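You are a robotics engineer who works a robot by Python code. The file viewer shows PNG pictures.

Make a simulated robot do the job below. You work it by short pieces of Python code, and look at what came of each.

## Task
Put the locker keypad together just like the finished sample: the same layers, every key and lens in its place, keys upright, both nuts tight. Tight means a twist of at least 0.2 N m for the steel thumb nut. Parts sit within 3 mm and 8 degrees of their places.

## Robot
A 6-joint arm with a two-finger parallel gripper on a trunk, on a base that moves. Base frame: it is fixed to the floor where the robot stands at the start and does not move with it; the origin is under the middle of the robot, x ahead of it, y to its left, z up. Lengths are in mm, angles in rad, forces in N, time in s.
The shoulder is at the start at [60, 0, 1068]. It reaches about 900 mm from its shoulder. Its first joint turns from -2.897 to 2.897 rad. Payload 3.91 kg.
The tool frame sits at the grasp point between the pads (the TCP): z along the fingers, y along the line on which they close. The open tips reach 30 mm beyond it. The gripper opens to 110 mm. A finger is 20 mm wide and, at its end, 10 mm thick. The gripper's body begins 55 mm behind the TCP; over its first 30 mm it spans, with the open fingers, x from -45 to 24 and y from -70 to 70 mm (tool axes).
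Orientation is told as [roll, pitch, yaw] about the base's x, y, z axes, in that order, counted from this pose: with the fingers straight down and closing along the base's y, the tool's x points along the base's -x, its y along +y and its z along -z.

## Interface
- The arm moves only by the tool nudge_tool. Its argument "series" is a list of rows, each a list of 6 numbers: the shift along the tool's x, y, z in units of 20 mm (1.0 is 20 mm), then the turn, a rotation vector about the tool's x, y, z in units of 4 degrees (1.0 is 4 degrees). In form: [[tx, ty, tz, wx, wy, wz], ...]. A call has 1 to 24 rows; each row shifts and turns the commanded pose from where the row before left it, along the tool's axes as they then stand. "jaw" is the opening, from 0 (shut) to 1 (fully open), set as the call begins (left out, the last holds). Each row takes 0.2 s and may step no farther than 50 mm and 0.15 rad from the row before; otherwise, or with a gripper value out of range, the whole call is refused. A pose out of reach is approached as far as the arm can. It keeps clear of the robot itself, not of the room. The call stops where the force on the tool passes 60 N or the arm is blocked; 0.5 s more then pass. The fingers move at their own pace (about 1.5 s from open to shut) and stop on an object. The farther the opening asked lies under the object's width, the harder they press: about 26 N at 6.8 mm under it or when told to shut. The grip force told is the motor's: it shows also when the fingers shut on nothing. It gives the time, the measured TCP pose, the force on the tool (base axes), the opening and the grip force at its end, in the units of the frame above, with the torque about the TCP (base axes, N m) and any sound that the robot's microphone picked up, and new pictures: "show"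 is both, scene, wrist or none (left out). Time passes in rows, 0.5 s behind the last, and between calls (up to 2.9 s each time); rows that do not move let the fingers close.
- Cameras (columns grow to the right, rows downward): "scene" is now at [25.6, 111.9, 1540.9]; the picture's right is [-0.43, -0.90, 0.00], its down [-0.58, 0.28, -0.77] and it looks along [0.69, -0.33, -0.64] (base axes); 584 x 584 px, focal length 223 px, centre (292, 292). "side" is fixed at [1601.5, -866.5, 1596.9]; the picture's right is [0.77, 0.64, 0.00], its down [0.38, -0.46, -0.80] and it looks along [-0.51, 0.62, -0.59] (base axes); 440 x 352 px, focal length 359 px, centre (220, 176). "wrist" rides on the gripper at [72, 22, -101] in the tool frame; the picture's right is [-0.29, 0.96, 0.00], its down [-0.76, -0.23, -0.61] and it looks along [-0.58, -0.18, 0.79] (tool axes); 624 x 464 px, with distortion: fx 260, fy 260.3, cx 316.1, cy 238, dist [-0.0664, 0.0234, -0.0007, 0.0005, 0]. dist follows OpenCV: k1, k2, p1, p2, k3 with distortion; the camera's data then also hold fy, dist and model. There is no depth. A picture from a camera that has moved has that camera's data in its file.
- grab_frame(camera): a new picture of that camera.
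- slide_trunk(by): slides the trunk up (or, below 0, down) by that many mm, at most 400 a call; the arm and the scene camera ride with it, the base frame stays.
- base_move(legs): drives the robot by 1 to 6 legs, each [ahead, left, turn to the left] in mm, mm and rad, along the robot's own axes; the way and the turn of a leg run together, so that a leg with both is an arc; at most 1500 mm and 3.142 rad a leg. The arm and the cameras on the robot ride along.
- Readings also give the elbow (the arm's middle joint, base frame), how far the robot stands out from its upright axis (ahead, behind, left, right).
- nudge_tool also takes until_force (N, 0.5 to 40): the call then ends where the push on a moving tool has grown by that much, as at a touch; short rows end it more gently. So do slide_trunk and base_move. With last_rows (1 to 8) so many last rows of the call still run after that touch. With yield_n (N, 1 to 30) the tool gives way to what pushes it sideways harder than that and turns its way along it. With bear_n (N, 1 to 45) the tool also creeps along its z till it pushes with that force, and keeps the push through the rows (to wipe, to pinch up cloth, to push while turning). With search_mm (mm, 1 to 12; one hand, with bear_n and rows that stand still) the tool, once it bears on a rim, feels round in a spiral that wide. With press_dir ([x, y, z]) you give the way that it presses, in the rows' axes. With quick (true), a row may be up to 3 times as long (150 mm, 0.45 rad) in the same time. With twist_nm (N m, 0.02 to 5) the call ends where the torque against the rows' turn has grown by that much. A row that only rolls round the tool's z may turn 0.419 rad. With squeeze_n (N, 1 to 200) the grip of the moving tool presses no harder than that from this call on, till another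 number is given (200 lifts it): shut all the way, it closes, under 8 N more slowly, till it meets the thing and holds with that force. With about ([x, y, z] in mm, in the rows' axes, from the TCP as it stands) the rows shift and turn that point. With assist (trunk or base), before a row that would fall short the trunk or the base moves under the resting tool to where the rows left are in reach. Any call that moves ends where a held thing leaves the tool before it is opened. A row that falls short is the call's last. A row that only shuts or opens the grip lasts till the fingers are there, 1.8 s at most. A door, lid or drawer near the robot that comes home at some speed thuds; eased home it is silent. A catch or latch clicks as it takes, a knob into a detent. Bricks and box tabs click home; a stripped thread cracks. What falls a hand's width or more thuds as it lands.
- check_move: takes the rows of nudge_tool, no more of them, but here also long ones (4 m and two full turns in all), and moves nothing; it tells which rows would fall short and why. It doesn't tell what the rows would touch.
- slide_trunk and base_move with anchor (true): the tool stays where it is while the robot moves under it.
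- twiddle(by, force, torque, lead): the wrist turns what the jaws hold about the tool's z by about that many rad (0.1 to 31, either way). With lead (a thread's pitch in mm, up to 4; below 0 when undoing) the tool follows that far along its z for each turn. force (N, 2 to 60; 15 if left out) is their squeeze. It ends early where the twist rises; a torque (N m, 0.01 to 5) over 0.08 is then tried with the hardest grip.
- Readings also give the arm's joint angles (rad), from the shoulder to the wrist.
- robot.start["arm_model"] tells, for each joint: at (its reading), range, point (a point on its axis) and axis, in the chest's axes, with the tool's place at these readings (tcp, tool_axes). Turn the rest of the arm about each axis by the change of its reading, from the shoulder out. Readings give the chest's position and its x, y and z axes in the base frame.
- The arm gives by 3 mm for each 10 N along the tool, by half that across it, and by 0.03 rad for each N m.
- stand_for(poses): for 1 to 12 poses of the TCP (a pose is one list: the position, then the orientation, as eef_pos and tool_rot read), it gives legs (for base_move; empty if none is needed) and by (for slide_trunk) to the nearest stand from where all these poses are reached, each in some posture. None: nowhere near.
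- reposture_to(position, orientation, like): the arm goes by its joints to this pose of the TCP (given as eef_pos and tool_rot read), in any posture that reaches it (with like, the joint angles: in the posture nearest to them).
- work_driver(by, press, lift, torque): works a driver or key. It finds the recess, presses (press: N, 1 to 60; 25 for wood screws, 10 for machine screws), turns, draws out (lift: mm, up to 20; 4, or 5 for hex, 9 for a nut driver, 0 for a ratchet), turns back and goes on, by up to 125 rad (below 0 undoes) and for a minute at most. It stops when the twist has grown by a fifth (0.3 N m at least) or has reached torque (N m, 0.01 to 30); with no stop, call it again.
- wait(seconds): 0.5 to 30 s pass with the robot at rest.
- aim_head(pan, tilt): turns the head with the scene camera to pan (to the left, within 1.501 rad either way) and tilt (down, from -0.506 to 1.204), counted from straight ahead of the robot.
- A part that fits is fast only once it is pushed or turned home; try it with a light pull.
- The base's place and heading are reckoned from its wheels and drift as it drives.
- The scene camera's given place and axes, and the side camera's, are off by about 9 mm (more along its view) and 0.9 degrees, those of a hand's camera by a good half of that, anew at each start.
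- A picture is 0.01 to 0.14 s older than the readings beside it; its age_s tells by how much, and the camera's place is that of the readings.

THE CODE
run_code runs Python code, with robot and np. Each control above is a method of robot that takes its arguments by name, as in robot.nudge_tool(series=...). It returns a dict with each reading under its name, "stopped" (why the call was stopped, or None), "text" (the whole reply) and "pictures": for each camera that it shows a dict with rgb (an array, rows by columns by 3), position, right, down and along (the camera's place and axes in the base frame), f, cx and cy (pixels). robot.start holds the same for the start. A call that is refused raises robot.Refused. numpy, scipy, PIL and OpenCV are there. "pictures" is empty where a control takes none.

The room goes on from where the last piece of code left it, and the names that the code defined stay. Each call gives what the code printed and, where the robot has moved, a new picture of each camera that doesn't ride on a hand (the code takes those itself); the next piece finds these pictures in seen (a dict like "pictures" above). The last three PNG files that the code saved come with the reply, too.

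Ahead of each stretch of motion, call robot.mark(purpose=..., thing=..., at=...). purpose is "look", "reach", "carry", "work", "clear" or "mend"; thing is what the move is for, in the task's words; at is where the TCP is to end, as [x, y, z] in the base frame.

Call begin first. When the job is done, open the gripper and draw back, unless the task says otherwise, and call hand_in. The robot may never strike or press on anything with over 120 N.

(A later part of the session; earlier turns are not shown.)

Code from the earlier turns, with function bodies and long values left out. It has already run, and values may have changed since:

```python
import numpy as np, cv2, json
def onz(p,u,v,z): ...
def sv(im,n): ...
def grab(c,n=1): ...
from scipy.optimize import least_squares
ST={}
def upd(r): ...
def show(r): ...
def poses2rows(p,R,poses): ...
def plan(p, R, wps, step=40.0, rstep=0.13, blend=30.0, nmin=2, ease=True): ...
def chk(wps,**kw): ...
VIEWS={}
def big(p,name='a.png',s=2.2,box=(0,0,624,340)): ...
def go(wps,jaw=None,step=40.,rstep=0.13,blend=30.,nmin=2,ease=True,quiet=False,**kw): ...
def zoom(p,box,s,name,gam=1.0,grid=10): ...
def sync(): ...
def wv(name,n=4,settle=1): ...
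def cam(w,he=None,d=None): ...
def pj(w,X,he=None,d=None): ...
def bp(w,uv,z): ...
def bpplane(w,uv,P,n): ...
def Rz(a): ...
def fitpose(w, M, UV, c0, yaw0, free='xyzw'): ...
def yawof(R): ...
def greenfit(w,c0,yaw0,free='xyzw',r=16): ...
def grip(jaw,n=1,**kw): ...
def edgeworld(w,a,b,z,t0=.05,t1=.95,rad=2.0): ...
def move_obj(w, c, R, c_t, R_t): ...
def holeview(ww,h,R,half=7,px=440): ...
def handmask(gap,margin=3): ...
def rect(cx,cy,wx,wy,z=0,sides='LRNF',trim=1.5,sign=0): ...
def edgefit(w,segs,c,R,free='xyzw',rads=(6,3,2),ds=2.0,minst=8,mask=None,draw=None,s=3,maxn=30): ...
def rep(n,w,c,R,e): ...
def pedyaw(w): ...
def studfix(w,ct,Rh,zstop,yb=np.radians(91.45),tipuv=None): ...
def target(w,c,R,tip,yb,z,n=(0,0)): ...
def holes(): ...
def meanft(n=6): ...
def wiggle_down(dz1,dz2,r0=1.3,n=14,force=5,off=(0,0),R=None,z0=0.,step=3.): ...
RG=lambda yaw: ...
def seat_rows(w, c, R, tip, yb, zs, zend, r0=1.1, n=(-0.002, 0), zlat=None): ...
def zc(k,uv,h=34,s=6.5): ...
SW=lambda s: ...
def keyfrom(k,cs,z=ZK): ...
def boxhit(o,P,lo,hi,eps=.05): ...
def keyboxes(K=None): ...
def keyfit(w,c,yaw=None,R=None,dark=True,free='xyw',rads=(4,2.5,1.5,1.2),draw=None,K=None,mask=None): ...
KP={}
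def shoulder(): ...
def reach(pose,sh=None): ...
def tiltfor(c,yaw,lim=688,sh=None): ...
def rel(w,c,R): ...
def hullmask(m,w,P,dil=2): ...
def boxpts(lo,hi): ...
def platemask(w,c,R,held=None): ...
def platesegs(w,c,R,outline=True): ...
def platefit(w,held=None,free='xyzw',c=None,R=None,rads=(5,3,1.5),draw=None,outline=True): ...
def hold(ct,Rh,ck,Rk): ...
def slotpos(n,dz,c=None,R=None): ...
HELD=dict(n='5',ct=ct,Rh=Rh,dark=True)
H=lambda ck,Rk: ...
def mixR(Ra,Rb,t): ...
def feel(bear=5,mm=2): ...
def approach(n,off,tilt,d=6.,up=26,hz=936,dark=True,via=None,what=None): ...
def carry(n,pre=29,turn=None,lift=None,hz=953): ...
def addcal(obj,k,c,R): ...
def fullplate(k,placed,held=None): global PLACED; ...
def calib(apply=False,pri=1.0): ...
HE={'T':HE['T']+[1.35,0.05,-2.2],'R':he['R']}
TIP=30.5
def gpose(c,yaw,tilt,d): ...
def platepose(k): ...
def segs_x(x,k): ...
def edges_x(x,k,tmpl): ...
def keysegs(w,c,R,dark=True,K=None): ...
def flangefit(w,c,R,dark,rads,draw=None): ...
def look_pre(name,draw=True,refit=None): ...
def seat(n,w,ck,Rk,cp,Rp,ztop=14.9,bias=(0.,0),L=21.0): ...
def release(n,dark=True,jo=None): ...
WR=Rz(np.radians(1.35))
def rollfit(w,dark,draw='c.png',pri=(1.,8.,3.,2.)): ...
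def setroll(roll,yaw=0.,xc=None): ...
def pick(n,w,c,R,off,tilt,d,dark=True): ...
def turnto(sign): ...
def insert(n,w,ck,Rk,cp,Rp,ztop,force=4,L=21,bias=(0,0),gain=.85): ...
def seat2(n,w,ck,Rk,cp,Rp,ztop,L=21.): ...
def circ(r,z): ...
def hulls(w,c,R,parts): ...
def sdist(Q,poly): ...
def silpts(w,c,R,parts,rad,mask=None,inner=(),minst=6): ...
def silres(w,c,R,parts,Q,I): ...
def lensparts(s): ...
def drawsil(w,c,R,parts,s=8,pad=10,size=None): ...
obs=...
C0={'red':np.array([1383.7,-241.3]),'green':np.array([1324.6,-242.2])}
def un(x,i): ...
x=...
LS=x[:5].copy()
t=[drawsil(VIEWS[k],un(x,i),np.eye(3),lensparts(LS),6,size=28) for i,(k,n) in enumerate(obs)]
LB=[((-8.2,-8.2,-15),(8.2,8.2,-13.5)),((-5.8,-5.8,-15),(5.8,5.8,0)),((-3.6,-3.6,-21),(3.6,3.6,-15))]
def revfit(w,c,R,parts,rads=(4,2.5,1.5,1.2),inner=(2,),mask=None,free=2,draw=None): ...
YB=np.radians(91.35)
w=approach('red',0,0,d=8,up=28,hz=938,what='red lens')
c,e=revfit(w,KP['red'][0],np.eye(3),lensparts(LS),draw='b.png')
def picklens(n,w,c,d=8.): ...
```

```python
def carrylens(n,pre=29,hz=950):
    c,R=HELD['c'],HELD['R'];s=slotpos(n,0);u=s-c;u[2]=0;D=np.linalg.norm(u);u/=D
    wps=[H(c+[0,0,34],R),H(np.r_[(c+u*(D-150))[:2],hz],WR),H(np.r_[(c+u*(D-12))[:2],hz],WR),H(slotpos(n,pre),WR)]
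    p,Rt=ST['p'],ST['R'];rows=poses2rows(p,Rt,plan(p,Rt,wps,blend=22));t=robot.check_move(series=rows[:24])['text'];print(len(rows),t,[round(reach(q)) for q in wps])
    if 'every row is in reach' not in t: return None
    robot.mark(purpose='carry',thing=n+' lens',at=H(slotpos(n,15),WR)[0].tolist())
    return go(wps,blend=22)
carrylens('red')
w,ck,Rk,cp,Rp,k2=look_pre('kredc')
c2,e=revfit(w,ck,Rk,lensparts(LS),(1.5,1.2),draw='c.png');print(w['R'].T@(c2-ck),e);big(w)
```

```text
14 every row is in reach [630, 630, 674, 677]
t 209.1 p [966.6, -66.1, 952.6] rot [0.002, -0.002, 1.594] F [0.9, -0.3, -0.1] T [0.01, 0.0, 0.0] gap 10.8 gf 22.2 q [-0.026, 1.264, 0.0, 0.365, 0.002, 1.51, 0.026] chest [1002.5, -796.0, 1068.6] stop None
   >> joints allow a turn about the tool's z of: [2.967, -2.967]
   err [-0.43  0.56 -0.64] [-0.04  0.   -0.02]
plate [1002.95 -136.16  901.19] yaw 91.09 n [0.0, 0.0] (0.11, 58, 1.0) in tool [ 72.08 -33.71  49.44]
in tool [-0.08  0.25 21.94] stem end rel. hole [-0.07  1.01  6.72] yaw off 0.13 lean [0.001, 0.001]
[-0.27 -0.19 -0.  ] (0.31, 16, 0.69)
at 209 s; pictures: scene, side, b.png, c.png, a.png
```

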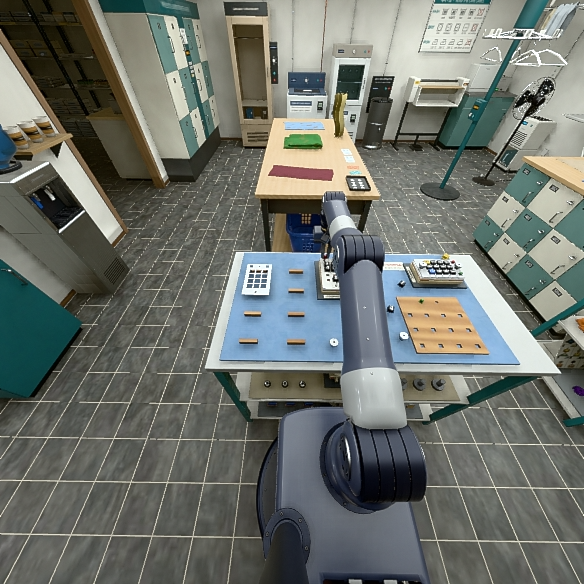

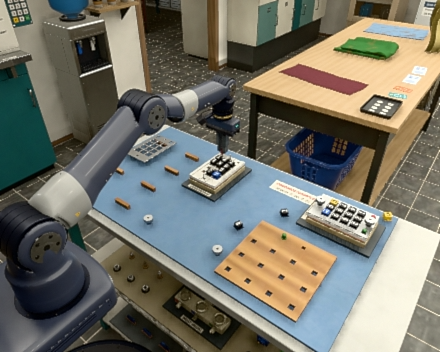

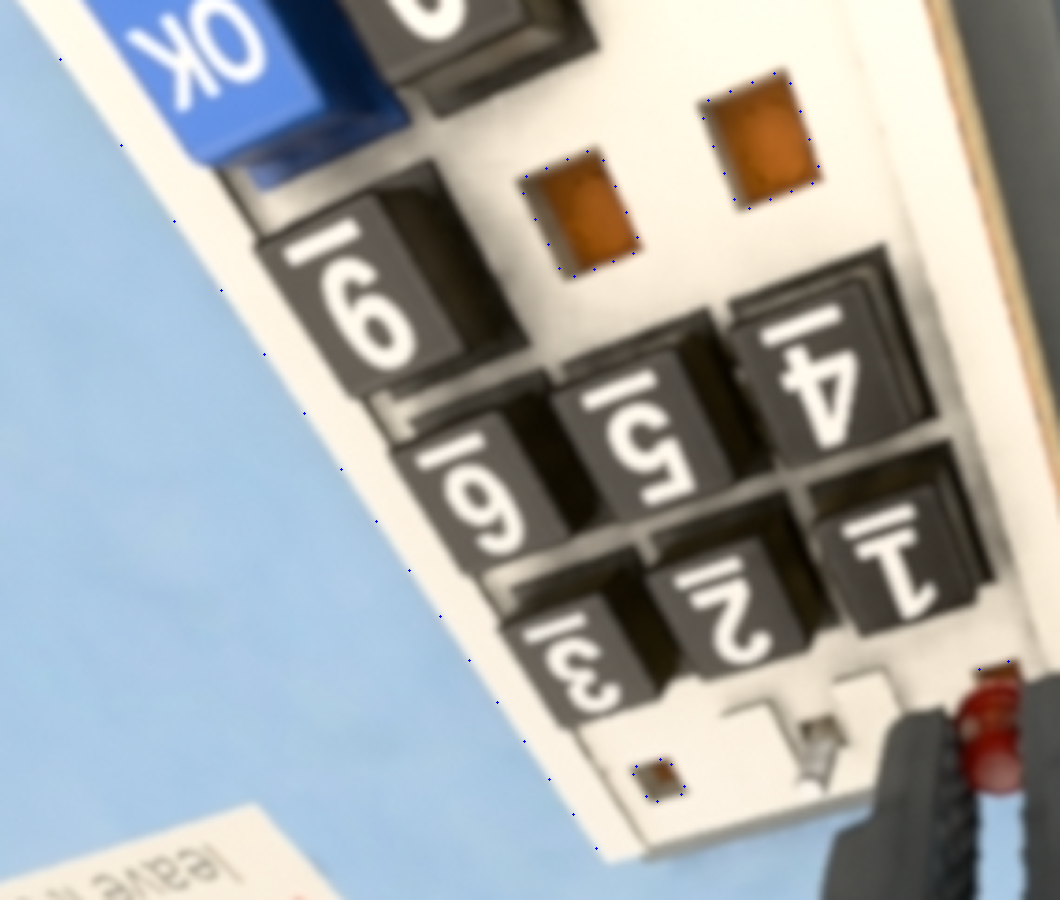

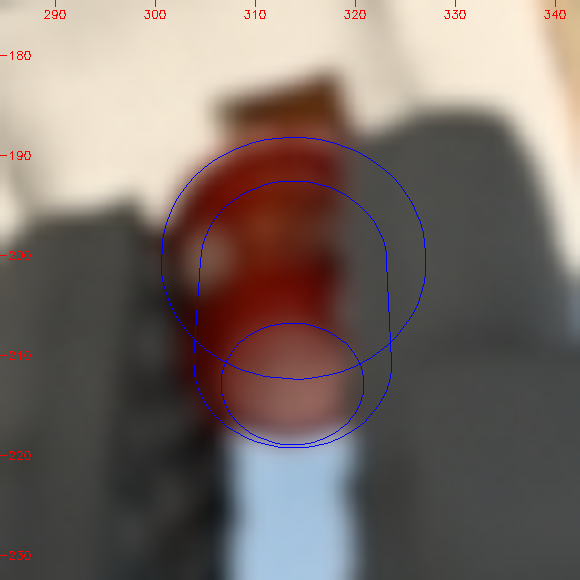

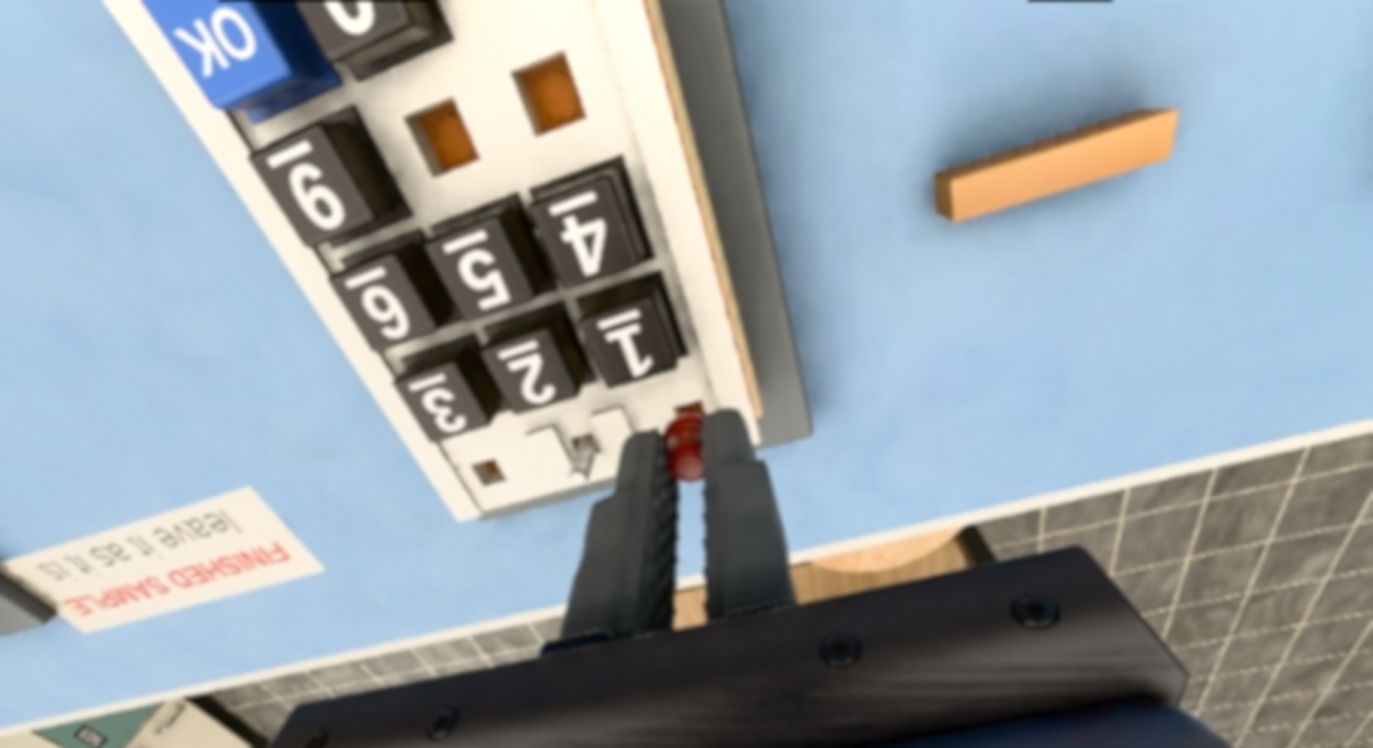

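```python
top=seat('red',w,ck,Rk,cp,Rp,ztop=15.0)
if top<17.2:
    w=release('red',jo=24/110)
```

```text
t 210.6 p [966.4, -66.6, 939.0] rot [0.004, -0.002, 1.594] F [-0.7, -0.4, 0.6] T [-0.03, 0.05, 0.04] gap 10.8 gf 23.1 q [-0.024, 1.272, 0.0, 0.386, 0.003, 1.48, 0.026] chest [1002.4, -796.0, 1068.6] stop None
   >> joints allow a turn about the tool's z of: [2.967, -2.967]
plate [1003.02 -137.25  902.59] yaw 91.15 n [0.0, 0.0] (0.13, 56, 1.0) in tool [ 71.67 -33.49  36.78]
in tool [-0.08  0.25 21.94] stem end rel. hole [ 0.08  0.61 -5.9 ] yaw off 0.17 lean [0.001, 0.0]
cap top over plate 15.1
t 211.2 p [967.1, -65.4, 939.7] rot [-0.006, -0.001, 1.592] F [-0.4, 0.0, -0.7] T [0.02, -0.02, 0.04] gap 23.7 gf 0.0 q [-0.028, 1.274, 0.0, 0.382, -0.005, 1.484, 0.03] chest [1002.6, -796.0, 1068.6] stop None
   >> mean force: [-0.46, 0.04, -0.24]
   >> joints allow a turn about the tool's z of: [2.967, -2.967]
plate [1002.76 -136.77  903.12] yaw 91.08 n [0.0, 0.0] (0.15, 56, 0.98) in tool [ 71.66 -32.46  36.71]
at 211 s; pictures: scene, side, c.png, a.png
```

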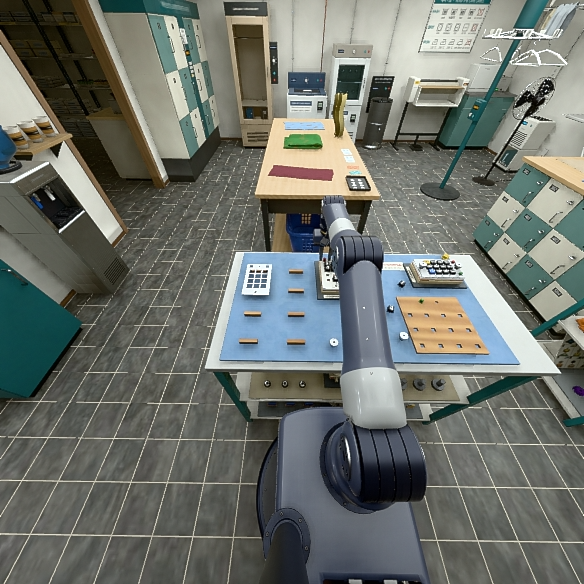

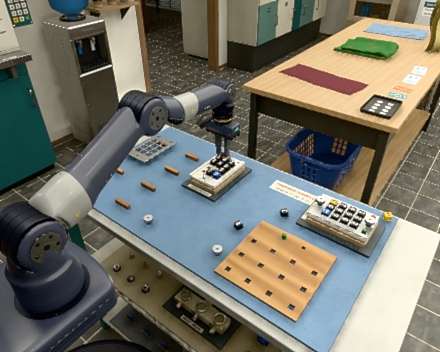

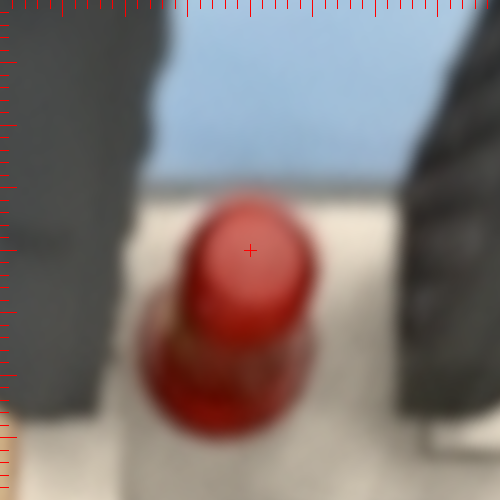

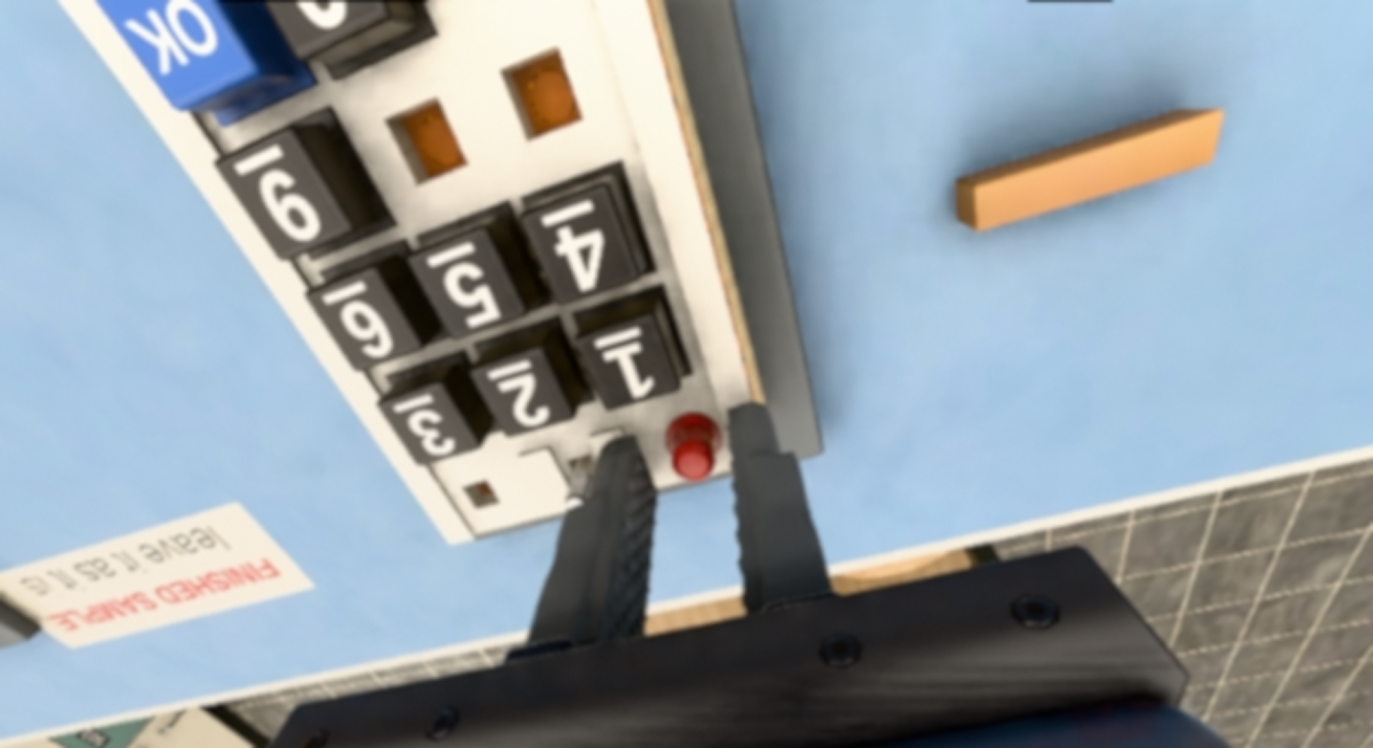

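```python
cg,e=revfit(VIEWS['kreda'],KP['green'][0],np.eye(3),lensparts(LS));print(cg,e)
KP['green']=((cg+KP['green'][0])/2,YB)
w=approach('green',0,0,d=8,up=28,hz=940,what='green lens')
c,e=revfit(w,KP['green'][0],np.eye(3),lensparts(LS),draw='b.png');print(c,e,w['R'].T@(c-w['p']))
if e[2]>.6 and np.linalg.norm(c-KP['green'][0])<3:
    print(picklens('green',w,c))
```

```text
[1323.72 -241.07  880.2 ] (0.12, 80, 0.81)
12 every row is in reach [679, 596, 595]
t 214.6 p [1322.2, -241.6, 926.1] rot [0.005, -0.003, 1.595] F [-0.4, -0.6, 0.8] T [0.02, 0.0, 0.0] gap 23.7 gf 0.1 q [0.6, 1.005, 0.0, 0.958, 0.007, 1.176, -0.604] chest [1003.6, -798.0, 1069.0] stop None
   >> joints allow a turn about the tool's z of: [3.491, -2.269]
   err [-2.06 -0.21 -4.6 ] [0.16 0.29 0.04]
[1324.06 -240.42  880.2 ] (0.15, 72, 0.86) [-1.58 -0.92 46.2 ]
t 216.8 p [1323.2, -240.2, 903.4] rot [0.0, 0.0, 1.595] F [0.1, 0.2, 1.2] T [-0.01, 0.02, -0.02] gap 11.0 gf 23.6 q [0.597, 1.044, 0.0, 0.96, 0.0, 1.136, -0.597] chest [1003.6, -798.0, 1069.0] stop None
   >> mean force: [0.12, -0.06, -0.11]
   >> joints allow a turn about the tool's z of: [3.491, -2.269]
z readings [ 0.85  0.28 -0.42 -0.72]
held [1323.15 -240.91  881.05] yaw 91.35 n [-0.0, 0.0] (0.2, 22, 1.0) in tool [ 0.86  0.14 22.92]
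(11.0, (0.2, 22, 1.0))
at 217 s; pictures: scene, side, a.png, b.png, c.png
```

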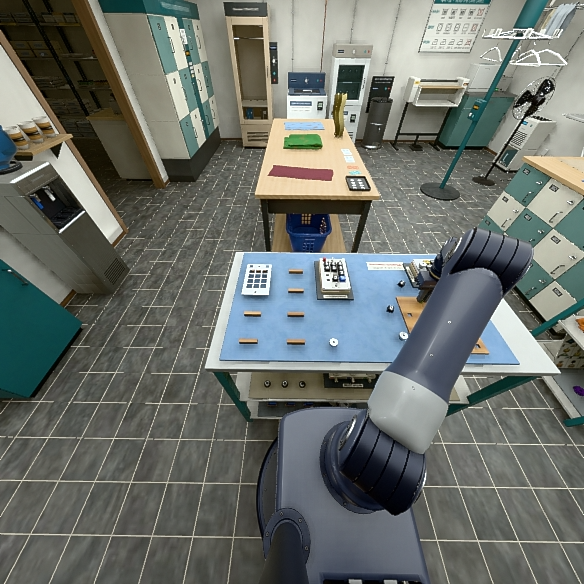

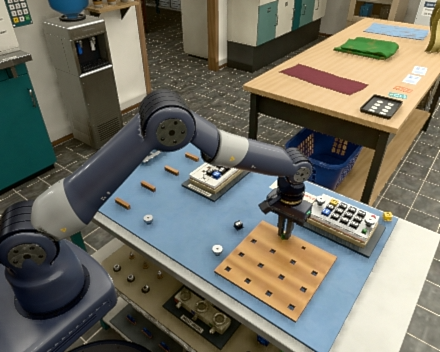

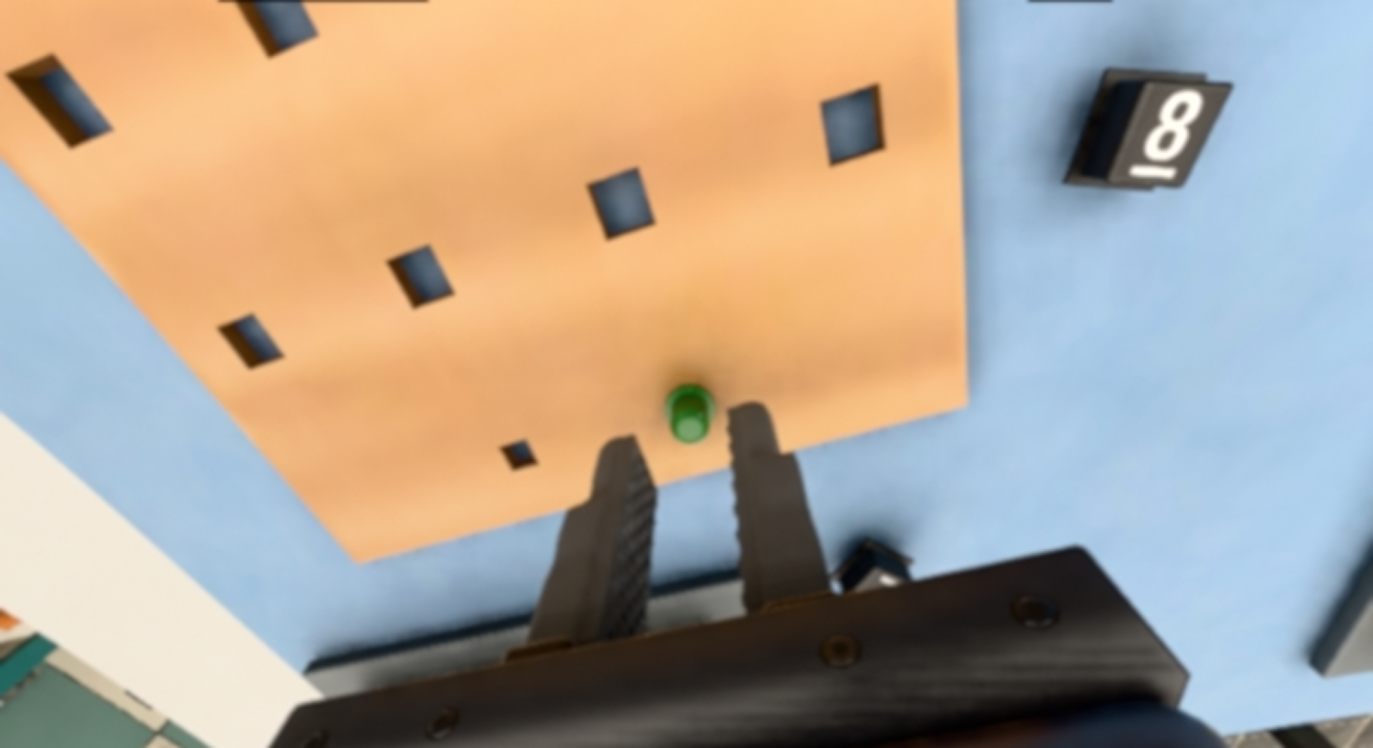

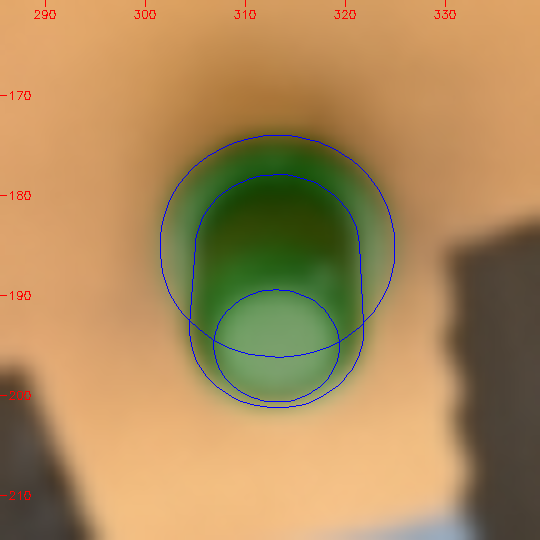

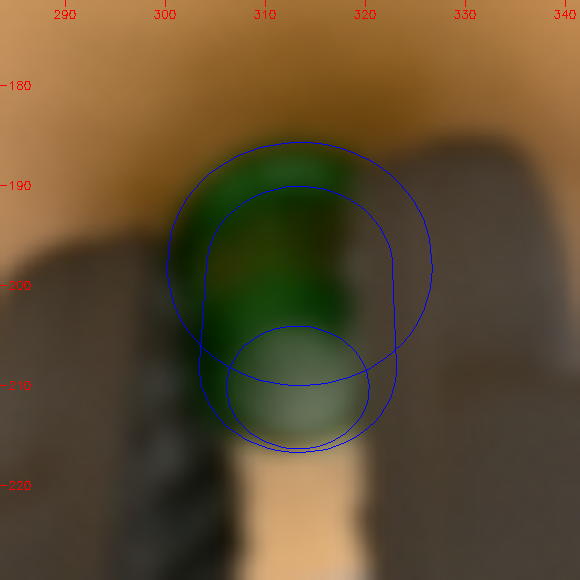

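```python
carrylens('green',pre=30)
w,ck,Rk,cp,Rp,k2=look_pre('kgreenc')
c2,e=revfit(w,ck,Rk,lensparts(LS),(1.5,1.2),draw='c.png');print(w['R'].T@(c2-ck),e);big(w)
```

```text
11 every row is in reach [597, 627, 678, 681]
t 219.5 p [1035.6, -61.8, 953.8] rot [-0.002, 0.0, 1.595] F [-0.2, -0.1, 0.2] T [0.01, 0.0, 0.03] gap 11.0 gf 22.7 q [0.073, 1.276, 0.0, 0.33, 0.0, 1.534, -0.073] chest [1002.7, -797.0, 1068.6] stop None
   >> joints allow a turn about the tool's z of: [2.967, -2.793]
   err [ 0.76  2.25 -1.42] [ 0.02 -0.13  0.04]
plate [1002.25 -137.64  901.93] yaw 91.41 n [0.0, 0.0] (0.1, 36, 1.0) in tool [72.6  34.17 52.45]
in tool [ 0.86  0.14 22.92] stem end rel. hole [-0.03  0.78  8.56] yaw off 0.04 lean [-0.001, -0.0]
[-0.31  0.11 -0.  ] (0.27, 22, 0.91)
at 219 s; pictures: scene, side, b.png, c.png, a.png
```

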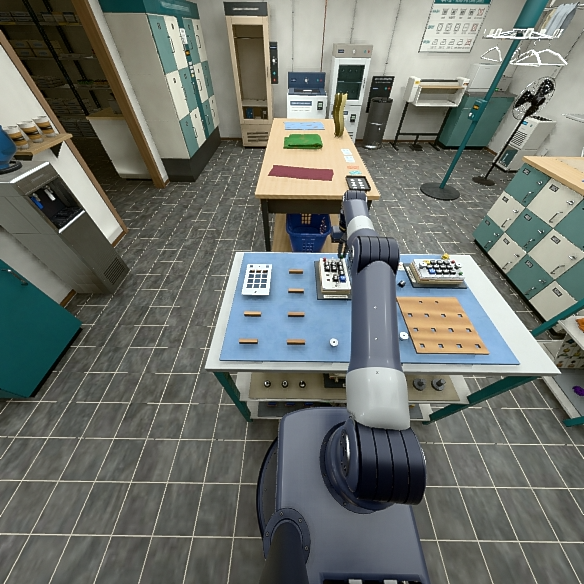

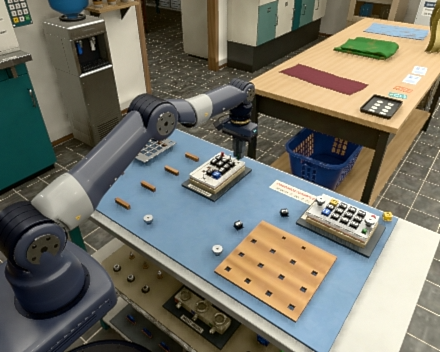

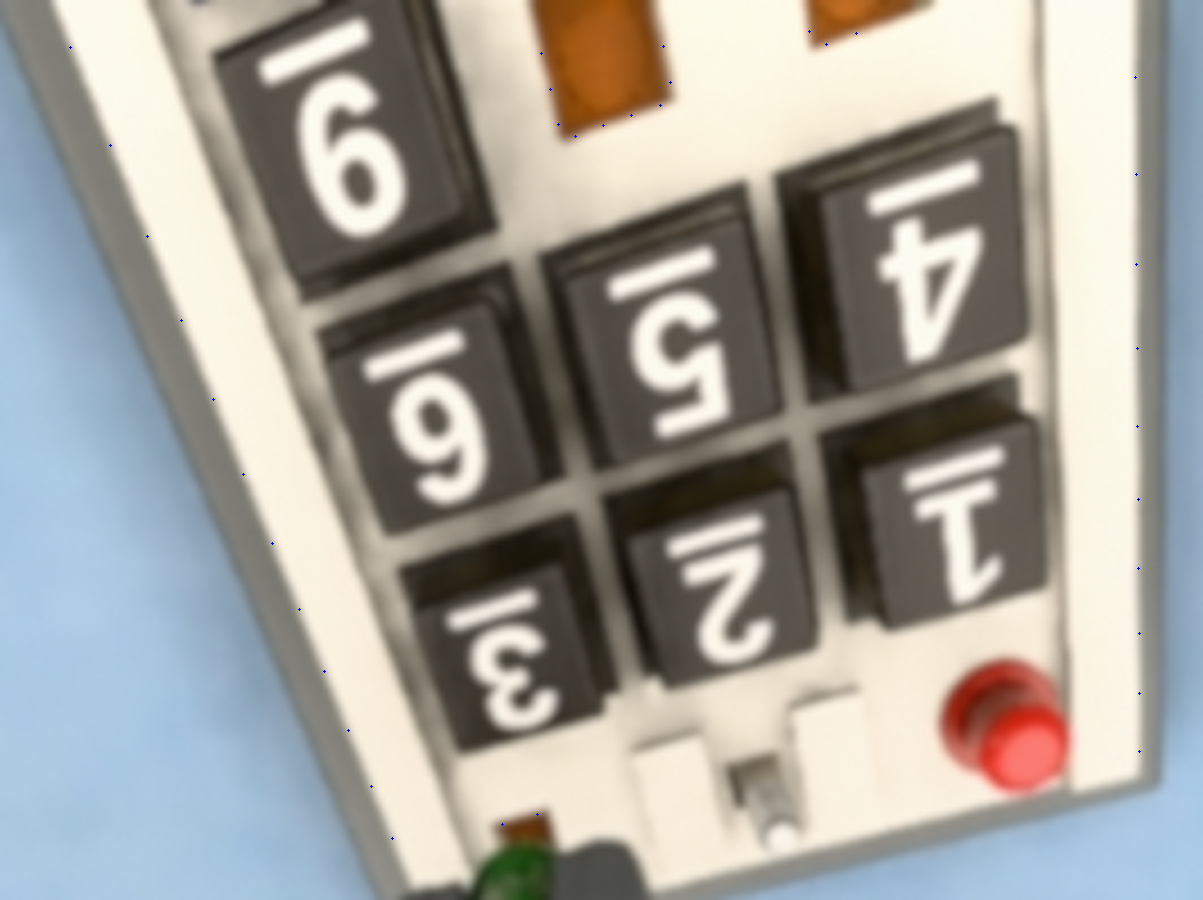

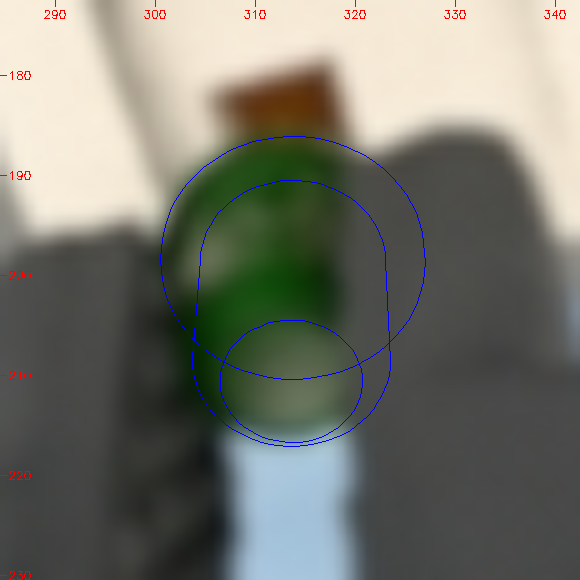

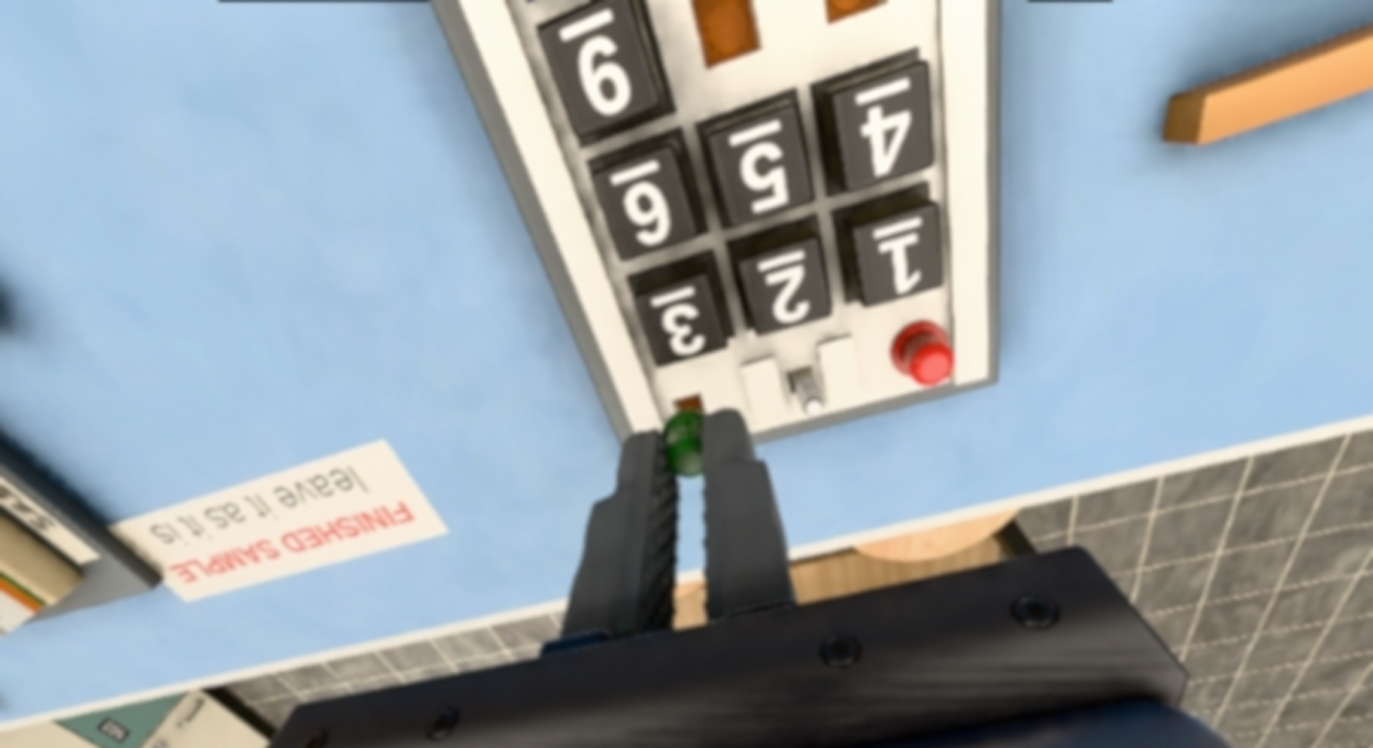

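```python
top=seat('green',w,ck,Rk,cp,Rp,ztop=15.0)
if top<17.2:
    w=release('green',jo=30/110)
print(ST['r']['text'])
```

```text
t 221.6 p [1034.6, -62.9, 942.6] rot [0.0, 0.0, 1.595] F [0.6, -0.6, 0.3] T [0.02, 0.01, 0.01] gap 11.0 gf 22.3 q [0.073, 1.285, 0.0, 0.353, 0.0, 1.503, -0.073] chest [1002.7, -797.0, 1068.6] stop None
   >> joints allow a turn about the tool's z of: [2.967, -2.793]
plate [1004.23 -138.1   902.19] yaw 91.31 n [0.0, 0.0] (0.08, 31, 1.0) in tool [72.19 34.32 38.89]
in tool [ 0.86  0.14 22.92] stem end rel. hole [ 0.11  0.37 -5.1 ] yaw off 0.07 lean [-0.001, 0.001]
cap top over plate 15.9
t 222.6 p [1036.8, -62.6, 940.9] rot [-0.002, 0.0, 1.595] F [-0.7, -0.6, 0.7] T [0.03, -0.01, 0.0] gap 29.6 gf 0.0 q [0.075, 1.286, 0.0, 0.349, 0.0, 1.506, -0.075] chest [1002.7, -797.0, 1068.6] stop None
   >> mean force: [-0.34, -0.56, 0.0]
   >> joints allow a turn about the tool's z of: [2.967, -2.793]
plate [1002.3  -137.51  902.66] yaw 91.19 n [0.0, 0.0] (0.08, 31, 1.0) in tool [72.27 35.56 39.02]
time: 222.6
eef_pos: [1036.8, -62.6, 940.9]
tool_rot: [-0.002, 0.0, 1.595]
wrist_force: [-0.7, -0.6, 0.7]
mean force: [-0.34, -0.56, 0.0]
ft_torque: [0.03, -0.01, 0.0]
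finger_gap: 29.6
finger_force: 0.0
joint angles: [0.075, 1.286, 0.0, 0.349, 0.0, 1.506, -0.075]
elbow: [1016.8, -396.1, 1197.3]
joints allow a turn about the tool's z of: [2.967, -2.793]
trunk travel left (down, up): [-508.0, 82.0]
robot x, y, heading: [1003.5, -798.5, 1.592]
stands out: [779.0, 296.0, 296.0, 296.0]
chest position: [1002.7, -797.0, 1068.6]
chest axes: [[-0.0242, 0.9997, -0.0014], [-0.9997, -0.0242, -0.0003], [-0.0004, 0.0014, 1.0]]
head pan, tilt: [0.002, 0.848]
at 223 s; pictures: scene, side, c.png, a.png
```

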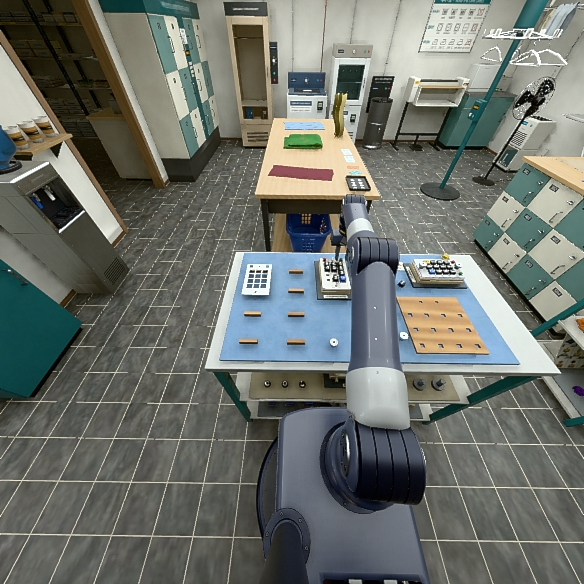

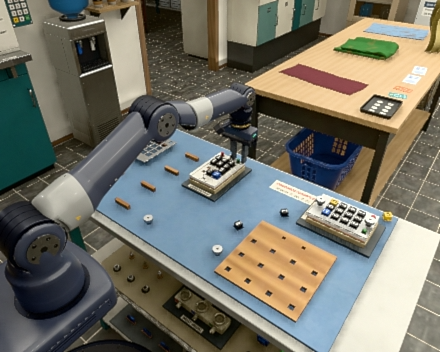

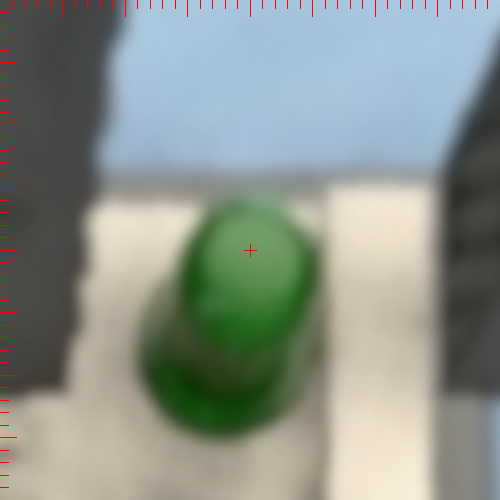

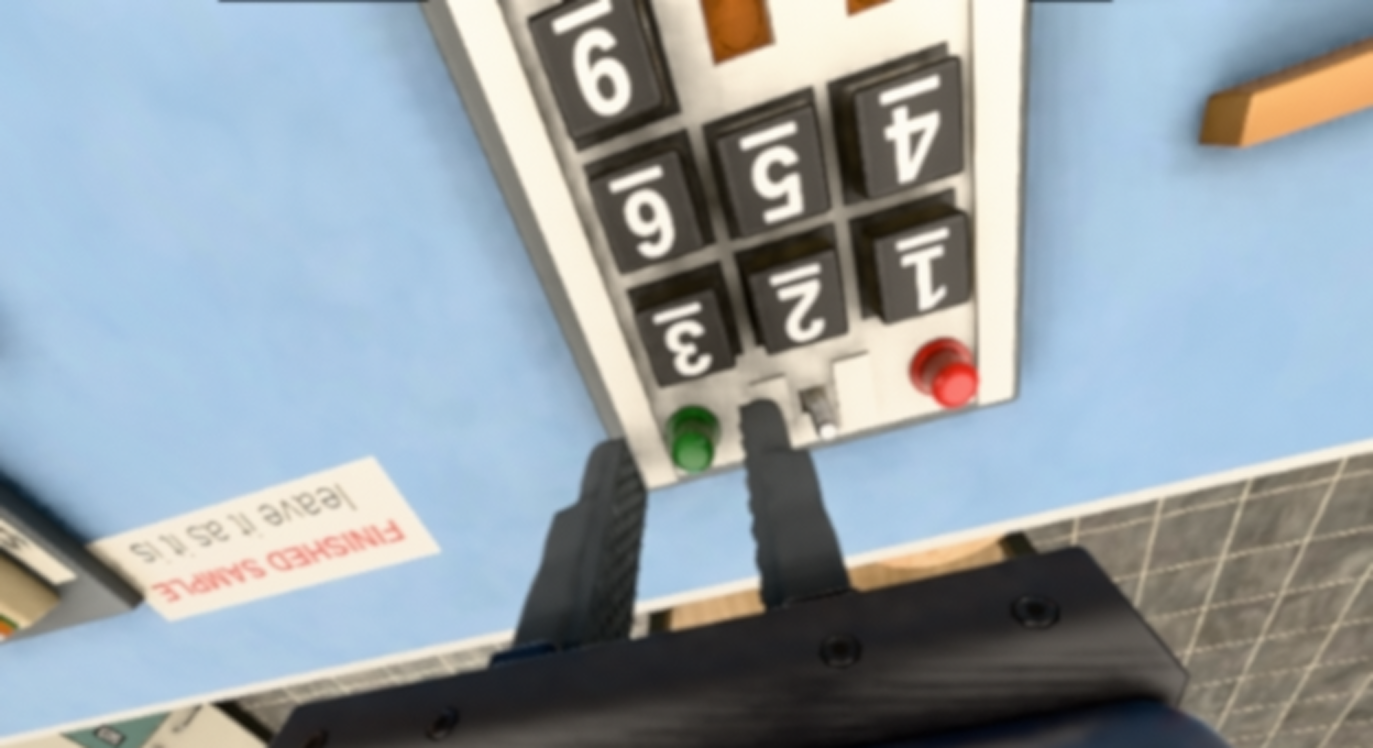

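```python
P=KP['C'][0];tiles=[]
for k,v in VIEWS.items():
    if 'p' not in v: continue
    o,C=cam(v);z=((P-o)@C)[2];u=pj(v,P)
    if z>0 and 5<u[0]<619 and 5<u[1]<459 and handmask(v.get('gap',30),0)[int(u[1]),int(u[0])]==0 and np.linalg.norm(P-o)<520:
        print(k,u.round(),round(np.linalg.norm(P-o)),round(z), (o-P).round())
        t=holeview(v,P,np.eye(3),30,330);cv2.putText(t,k,(20,40),0,.7,(255,0,0),2);tiles.append(t)
sd_=grab('side',8);sc_=grab('scene',8)
while len(tiles)%4: tiles.append(np.zeros_like(tiles[0]))
sv(np.vstack([np.hstack(tiles[i:i+4]) for i in range(0,len(tiles),4)]),'a.png')
zoom(sd_,(290,180,410,270),10,'b.png')
zoom(sc_,(190,230,584,480),3.4,'c.png',grid=20)
```

```text
B [245. 226.] 323 311 [-180. -197.  181.]
k9a [102. 292.] 382 286 [-349. -112.  109.]
k9b [ 99. 314.] 378 278 [-351. -114.   83.]
at 223 s; pictures: a.png, b.png, c.png
```

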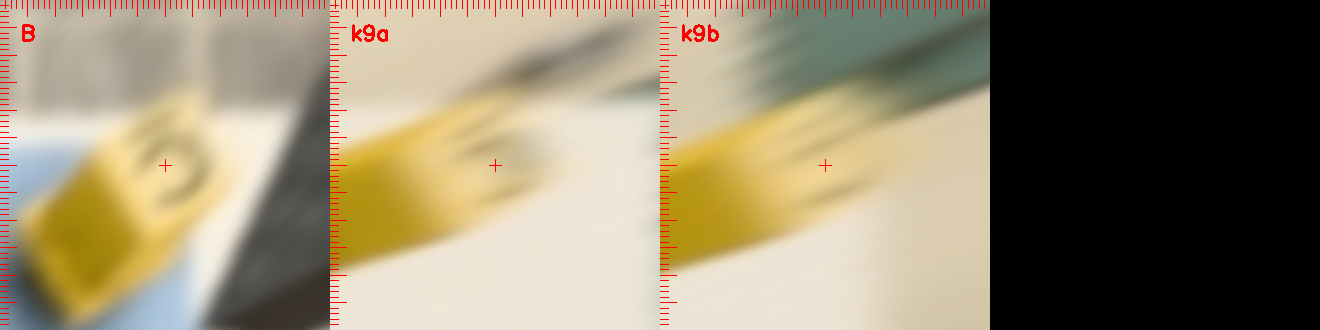

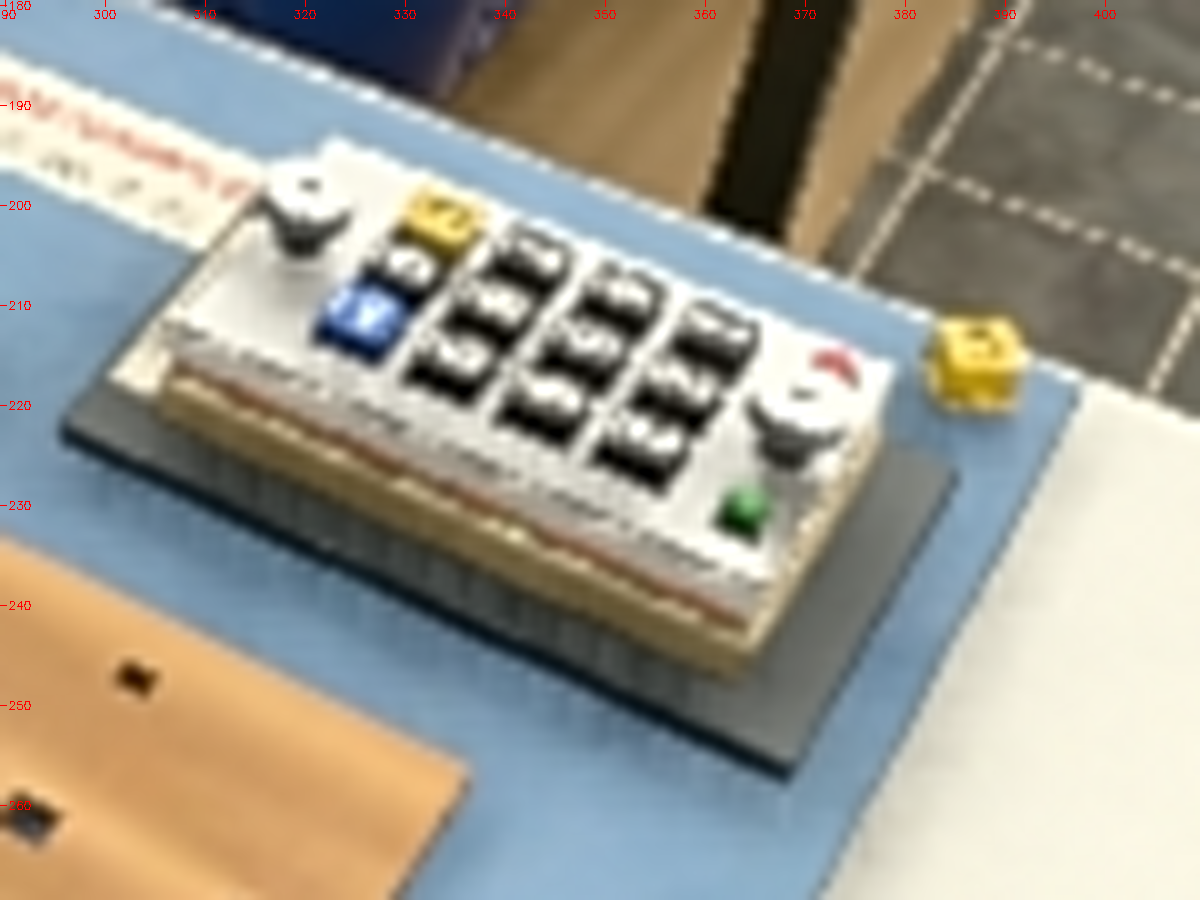

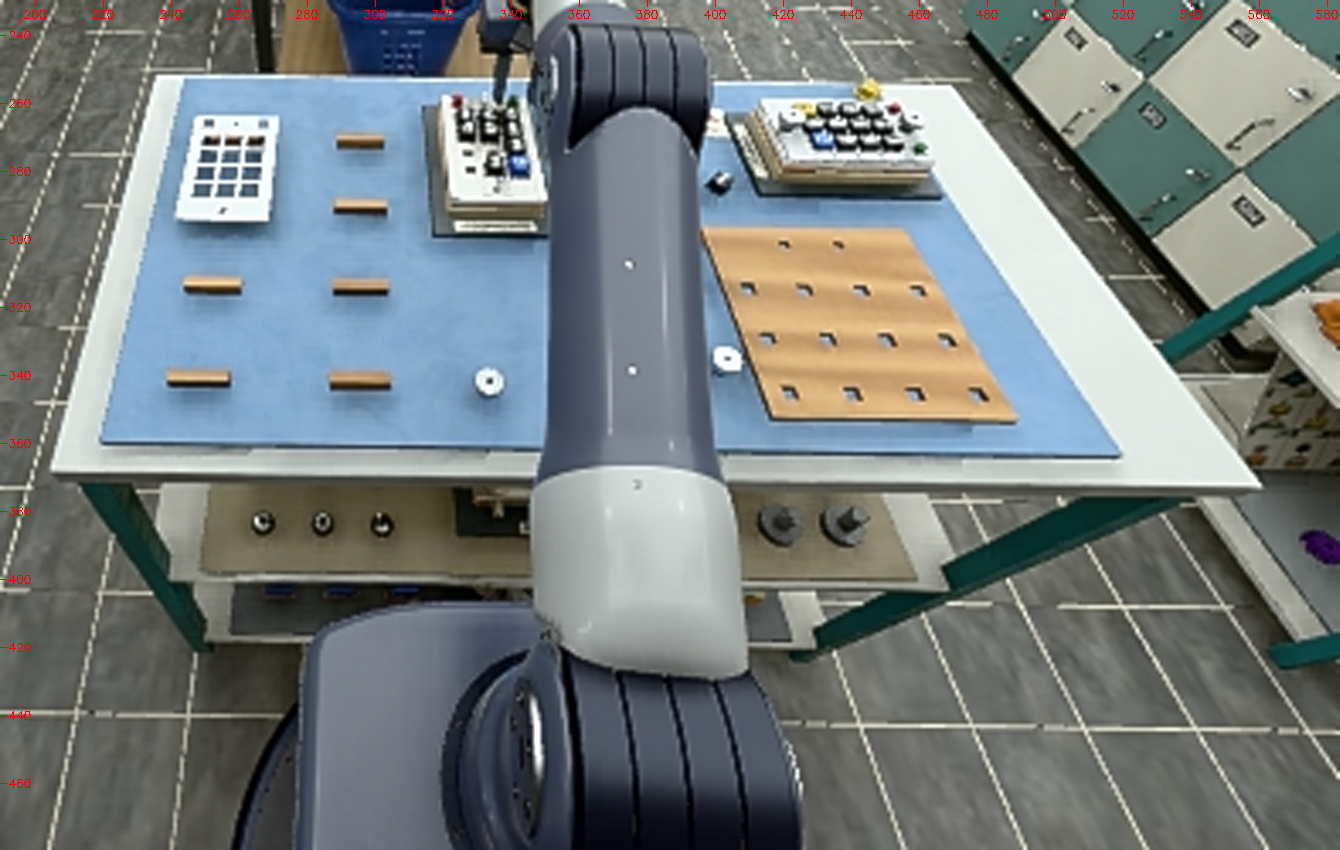

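```python
h=ST['r']['robot x, y, heading'][2];DB=400*np.array([np.sin(h),-np.cos(h),0]);sh2=shoulder()+DB
cC,aC=KP['C'];yawC=aC+np.pi/2
tC=np.radians(tiltfor(cC,yawC,690,sh2));print('tilt',np.degrees(tC),sh2)
G=gpose(cC,yawC,tC,6)
def handpts(p,R):
    P=[]
    def box(lo,hi):
        g=np.stack(np.meshgrid(*[np.linspace(a,b,max(2,int((b-a)/4))) for a,b in zip(lo,hi)]),-1).reshape(-1,3);return g
    return {'body':box((-45,-70,-85),(24,70,-55))@R.T+p,'body2':box((-50,-70,-130),(45,70,-85))@R.T+p,'cam':(box((-25,-25,-25),(25,25,5))@HE['R'].T+HE['T'])@R.T+p,'fing':box((-10,-38,-55),(10,38,12))@R.T+p}
def sampleclear(P):
    d=[]
    for c in((1355,-96),(1497,-92)):
        d.append(np.hypot(np.maximum(np.hypot(P[:,0]-c[0],P[:,1]-c[1])-14,0),np.maximum(P[:,2]-931,0)).min())
    Q=(P-[1426,-94,0])@Rz(np.radians(1.5))
    for hx,hy,z in((86,54,908),(80,42,918),(112,75,868)):
        d.append(np.linalg.norm(np.c_[np.maximum(np.abs(Q[:,0])-hx,0),np.maximum(np.abs(Q[:,1])-hy,0),np.maximum(Q[:,2]-z,0)],axis=1).min())
    return np.round(d,1)
for k,P in handpts(*G).items(): print(k,sampleclear(P),P[:,2].min().round())
# shelf front and legs from the scene picture
for uv in((239,400),(467,403),(249,420),(422,424)):
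    print(uv,[onz(sc_,*uv,z).round() for z in (0,150,450)])
print([onz(sc_,*uv,857).round() for uv in((205,368),(560,373))])
Gp=(G[0]+[0,-6,52]-DB,G[1]);sync();wps=[(ST['p']+[0,0,32],ST['R']),Gp];chk(wps,blend=22);print([reach(q) for q in wps])
```

```text
tilt 28.0 [1401.34 -728.53 1068.6 ]
body [114.9   9.3  30.4  20.4  70.4] 938.0
body2 [91.9 25.1 47.1 37.1 87.1] 955.0
cam [26.6 86.5 23.  13.  63. ] 931.0
fing [137.   40.5   8.4  17.2  17.8] 886.0
(239, 400) [array([ 500., -359.,    0.]), array([ 534., -399.,  150.]), array([ 603., -481.,  450.])]
(467, 403) [array([1948., -339.,    0.]), array([1840., -382.,  150.]), array([1624., -467.,  450.])]
(249, 420) [array([ 581., -470.,    0.]), array([ 608., -500.,  150.]), array([ 660., -559.,  450.])]
(422, 424) [array([1621., -464.,    0.]), array([1545., -495.,  150.]), array([1393., -555.,  450.])]
[array([ 575., -502.,  857.]), array([1654., -490.,  857.])]
11 every row is in reach
[np.float64(682.4185001278183), np.float64(685.8620018590369)]
at 223 s; pictures: scene, side
```

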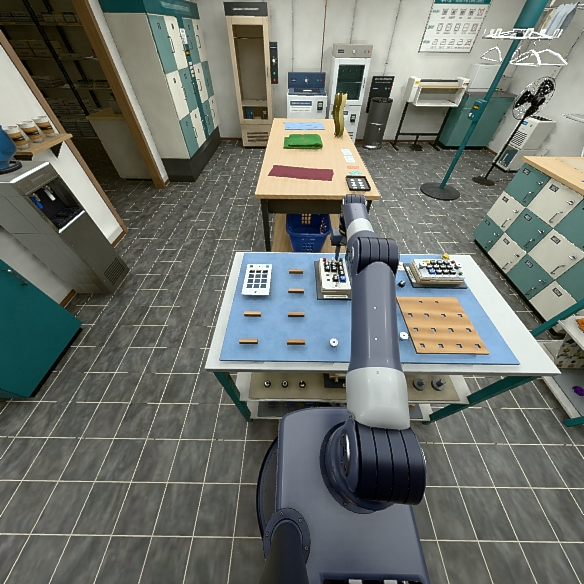

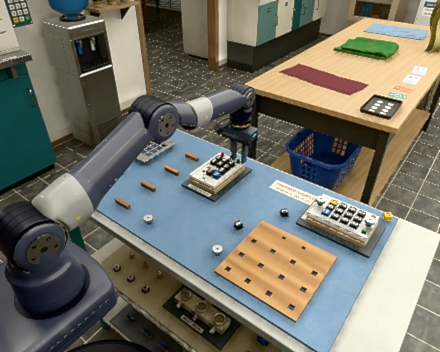

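```python
robot.mark(purpose='reach',thing='key C',at=G[0].tolist())
sync();go([(ST['p']+[0,0,32],ST['R']),Gp],blend=22)
r=upd(robot.base_move(legs=[[0,-400,0]]));show(r);print(r['robot x, y, heading'])
w=wv('kCa');big(w,box=(0,0,624,400))
```

```text
t 225.1 p [1105.3, -4.5, 952.4] rot [-0.004, -0.488, 0.558] F [-0.2, 1.2, -0.3] T [-0.01, 0.01, -0.01] gap 29.6 gf 0.0 q [0.058, 1.347, 0.0, 0.262, -0.419, 1.271, 1.052] chest [1002.7, -796.8, 1068.6] stop None
   >> joints allow a turn about the tool's z of: [1.92, -4.014]
   err [-1.14 -0.72 -0.73] [-0.19 -0.07 -0.07]
t 227.6 p [1509.4, 6.1, 953.3] rot [-0.003, -0.487, 0.562] F [0.1, 0.6, 0.8] T [0.02, 0.02, -0.03] gap 29.6 gf 0.1 q [0.058, 1.346, 0.0, 0.264, -0.419, 1.269, 1.051] chest [1407.1, -788.2, 1069.0] stop None
[1405.2, -788.3, 1.592]
at 228 s; pictures: scene, side, a.png
```

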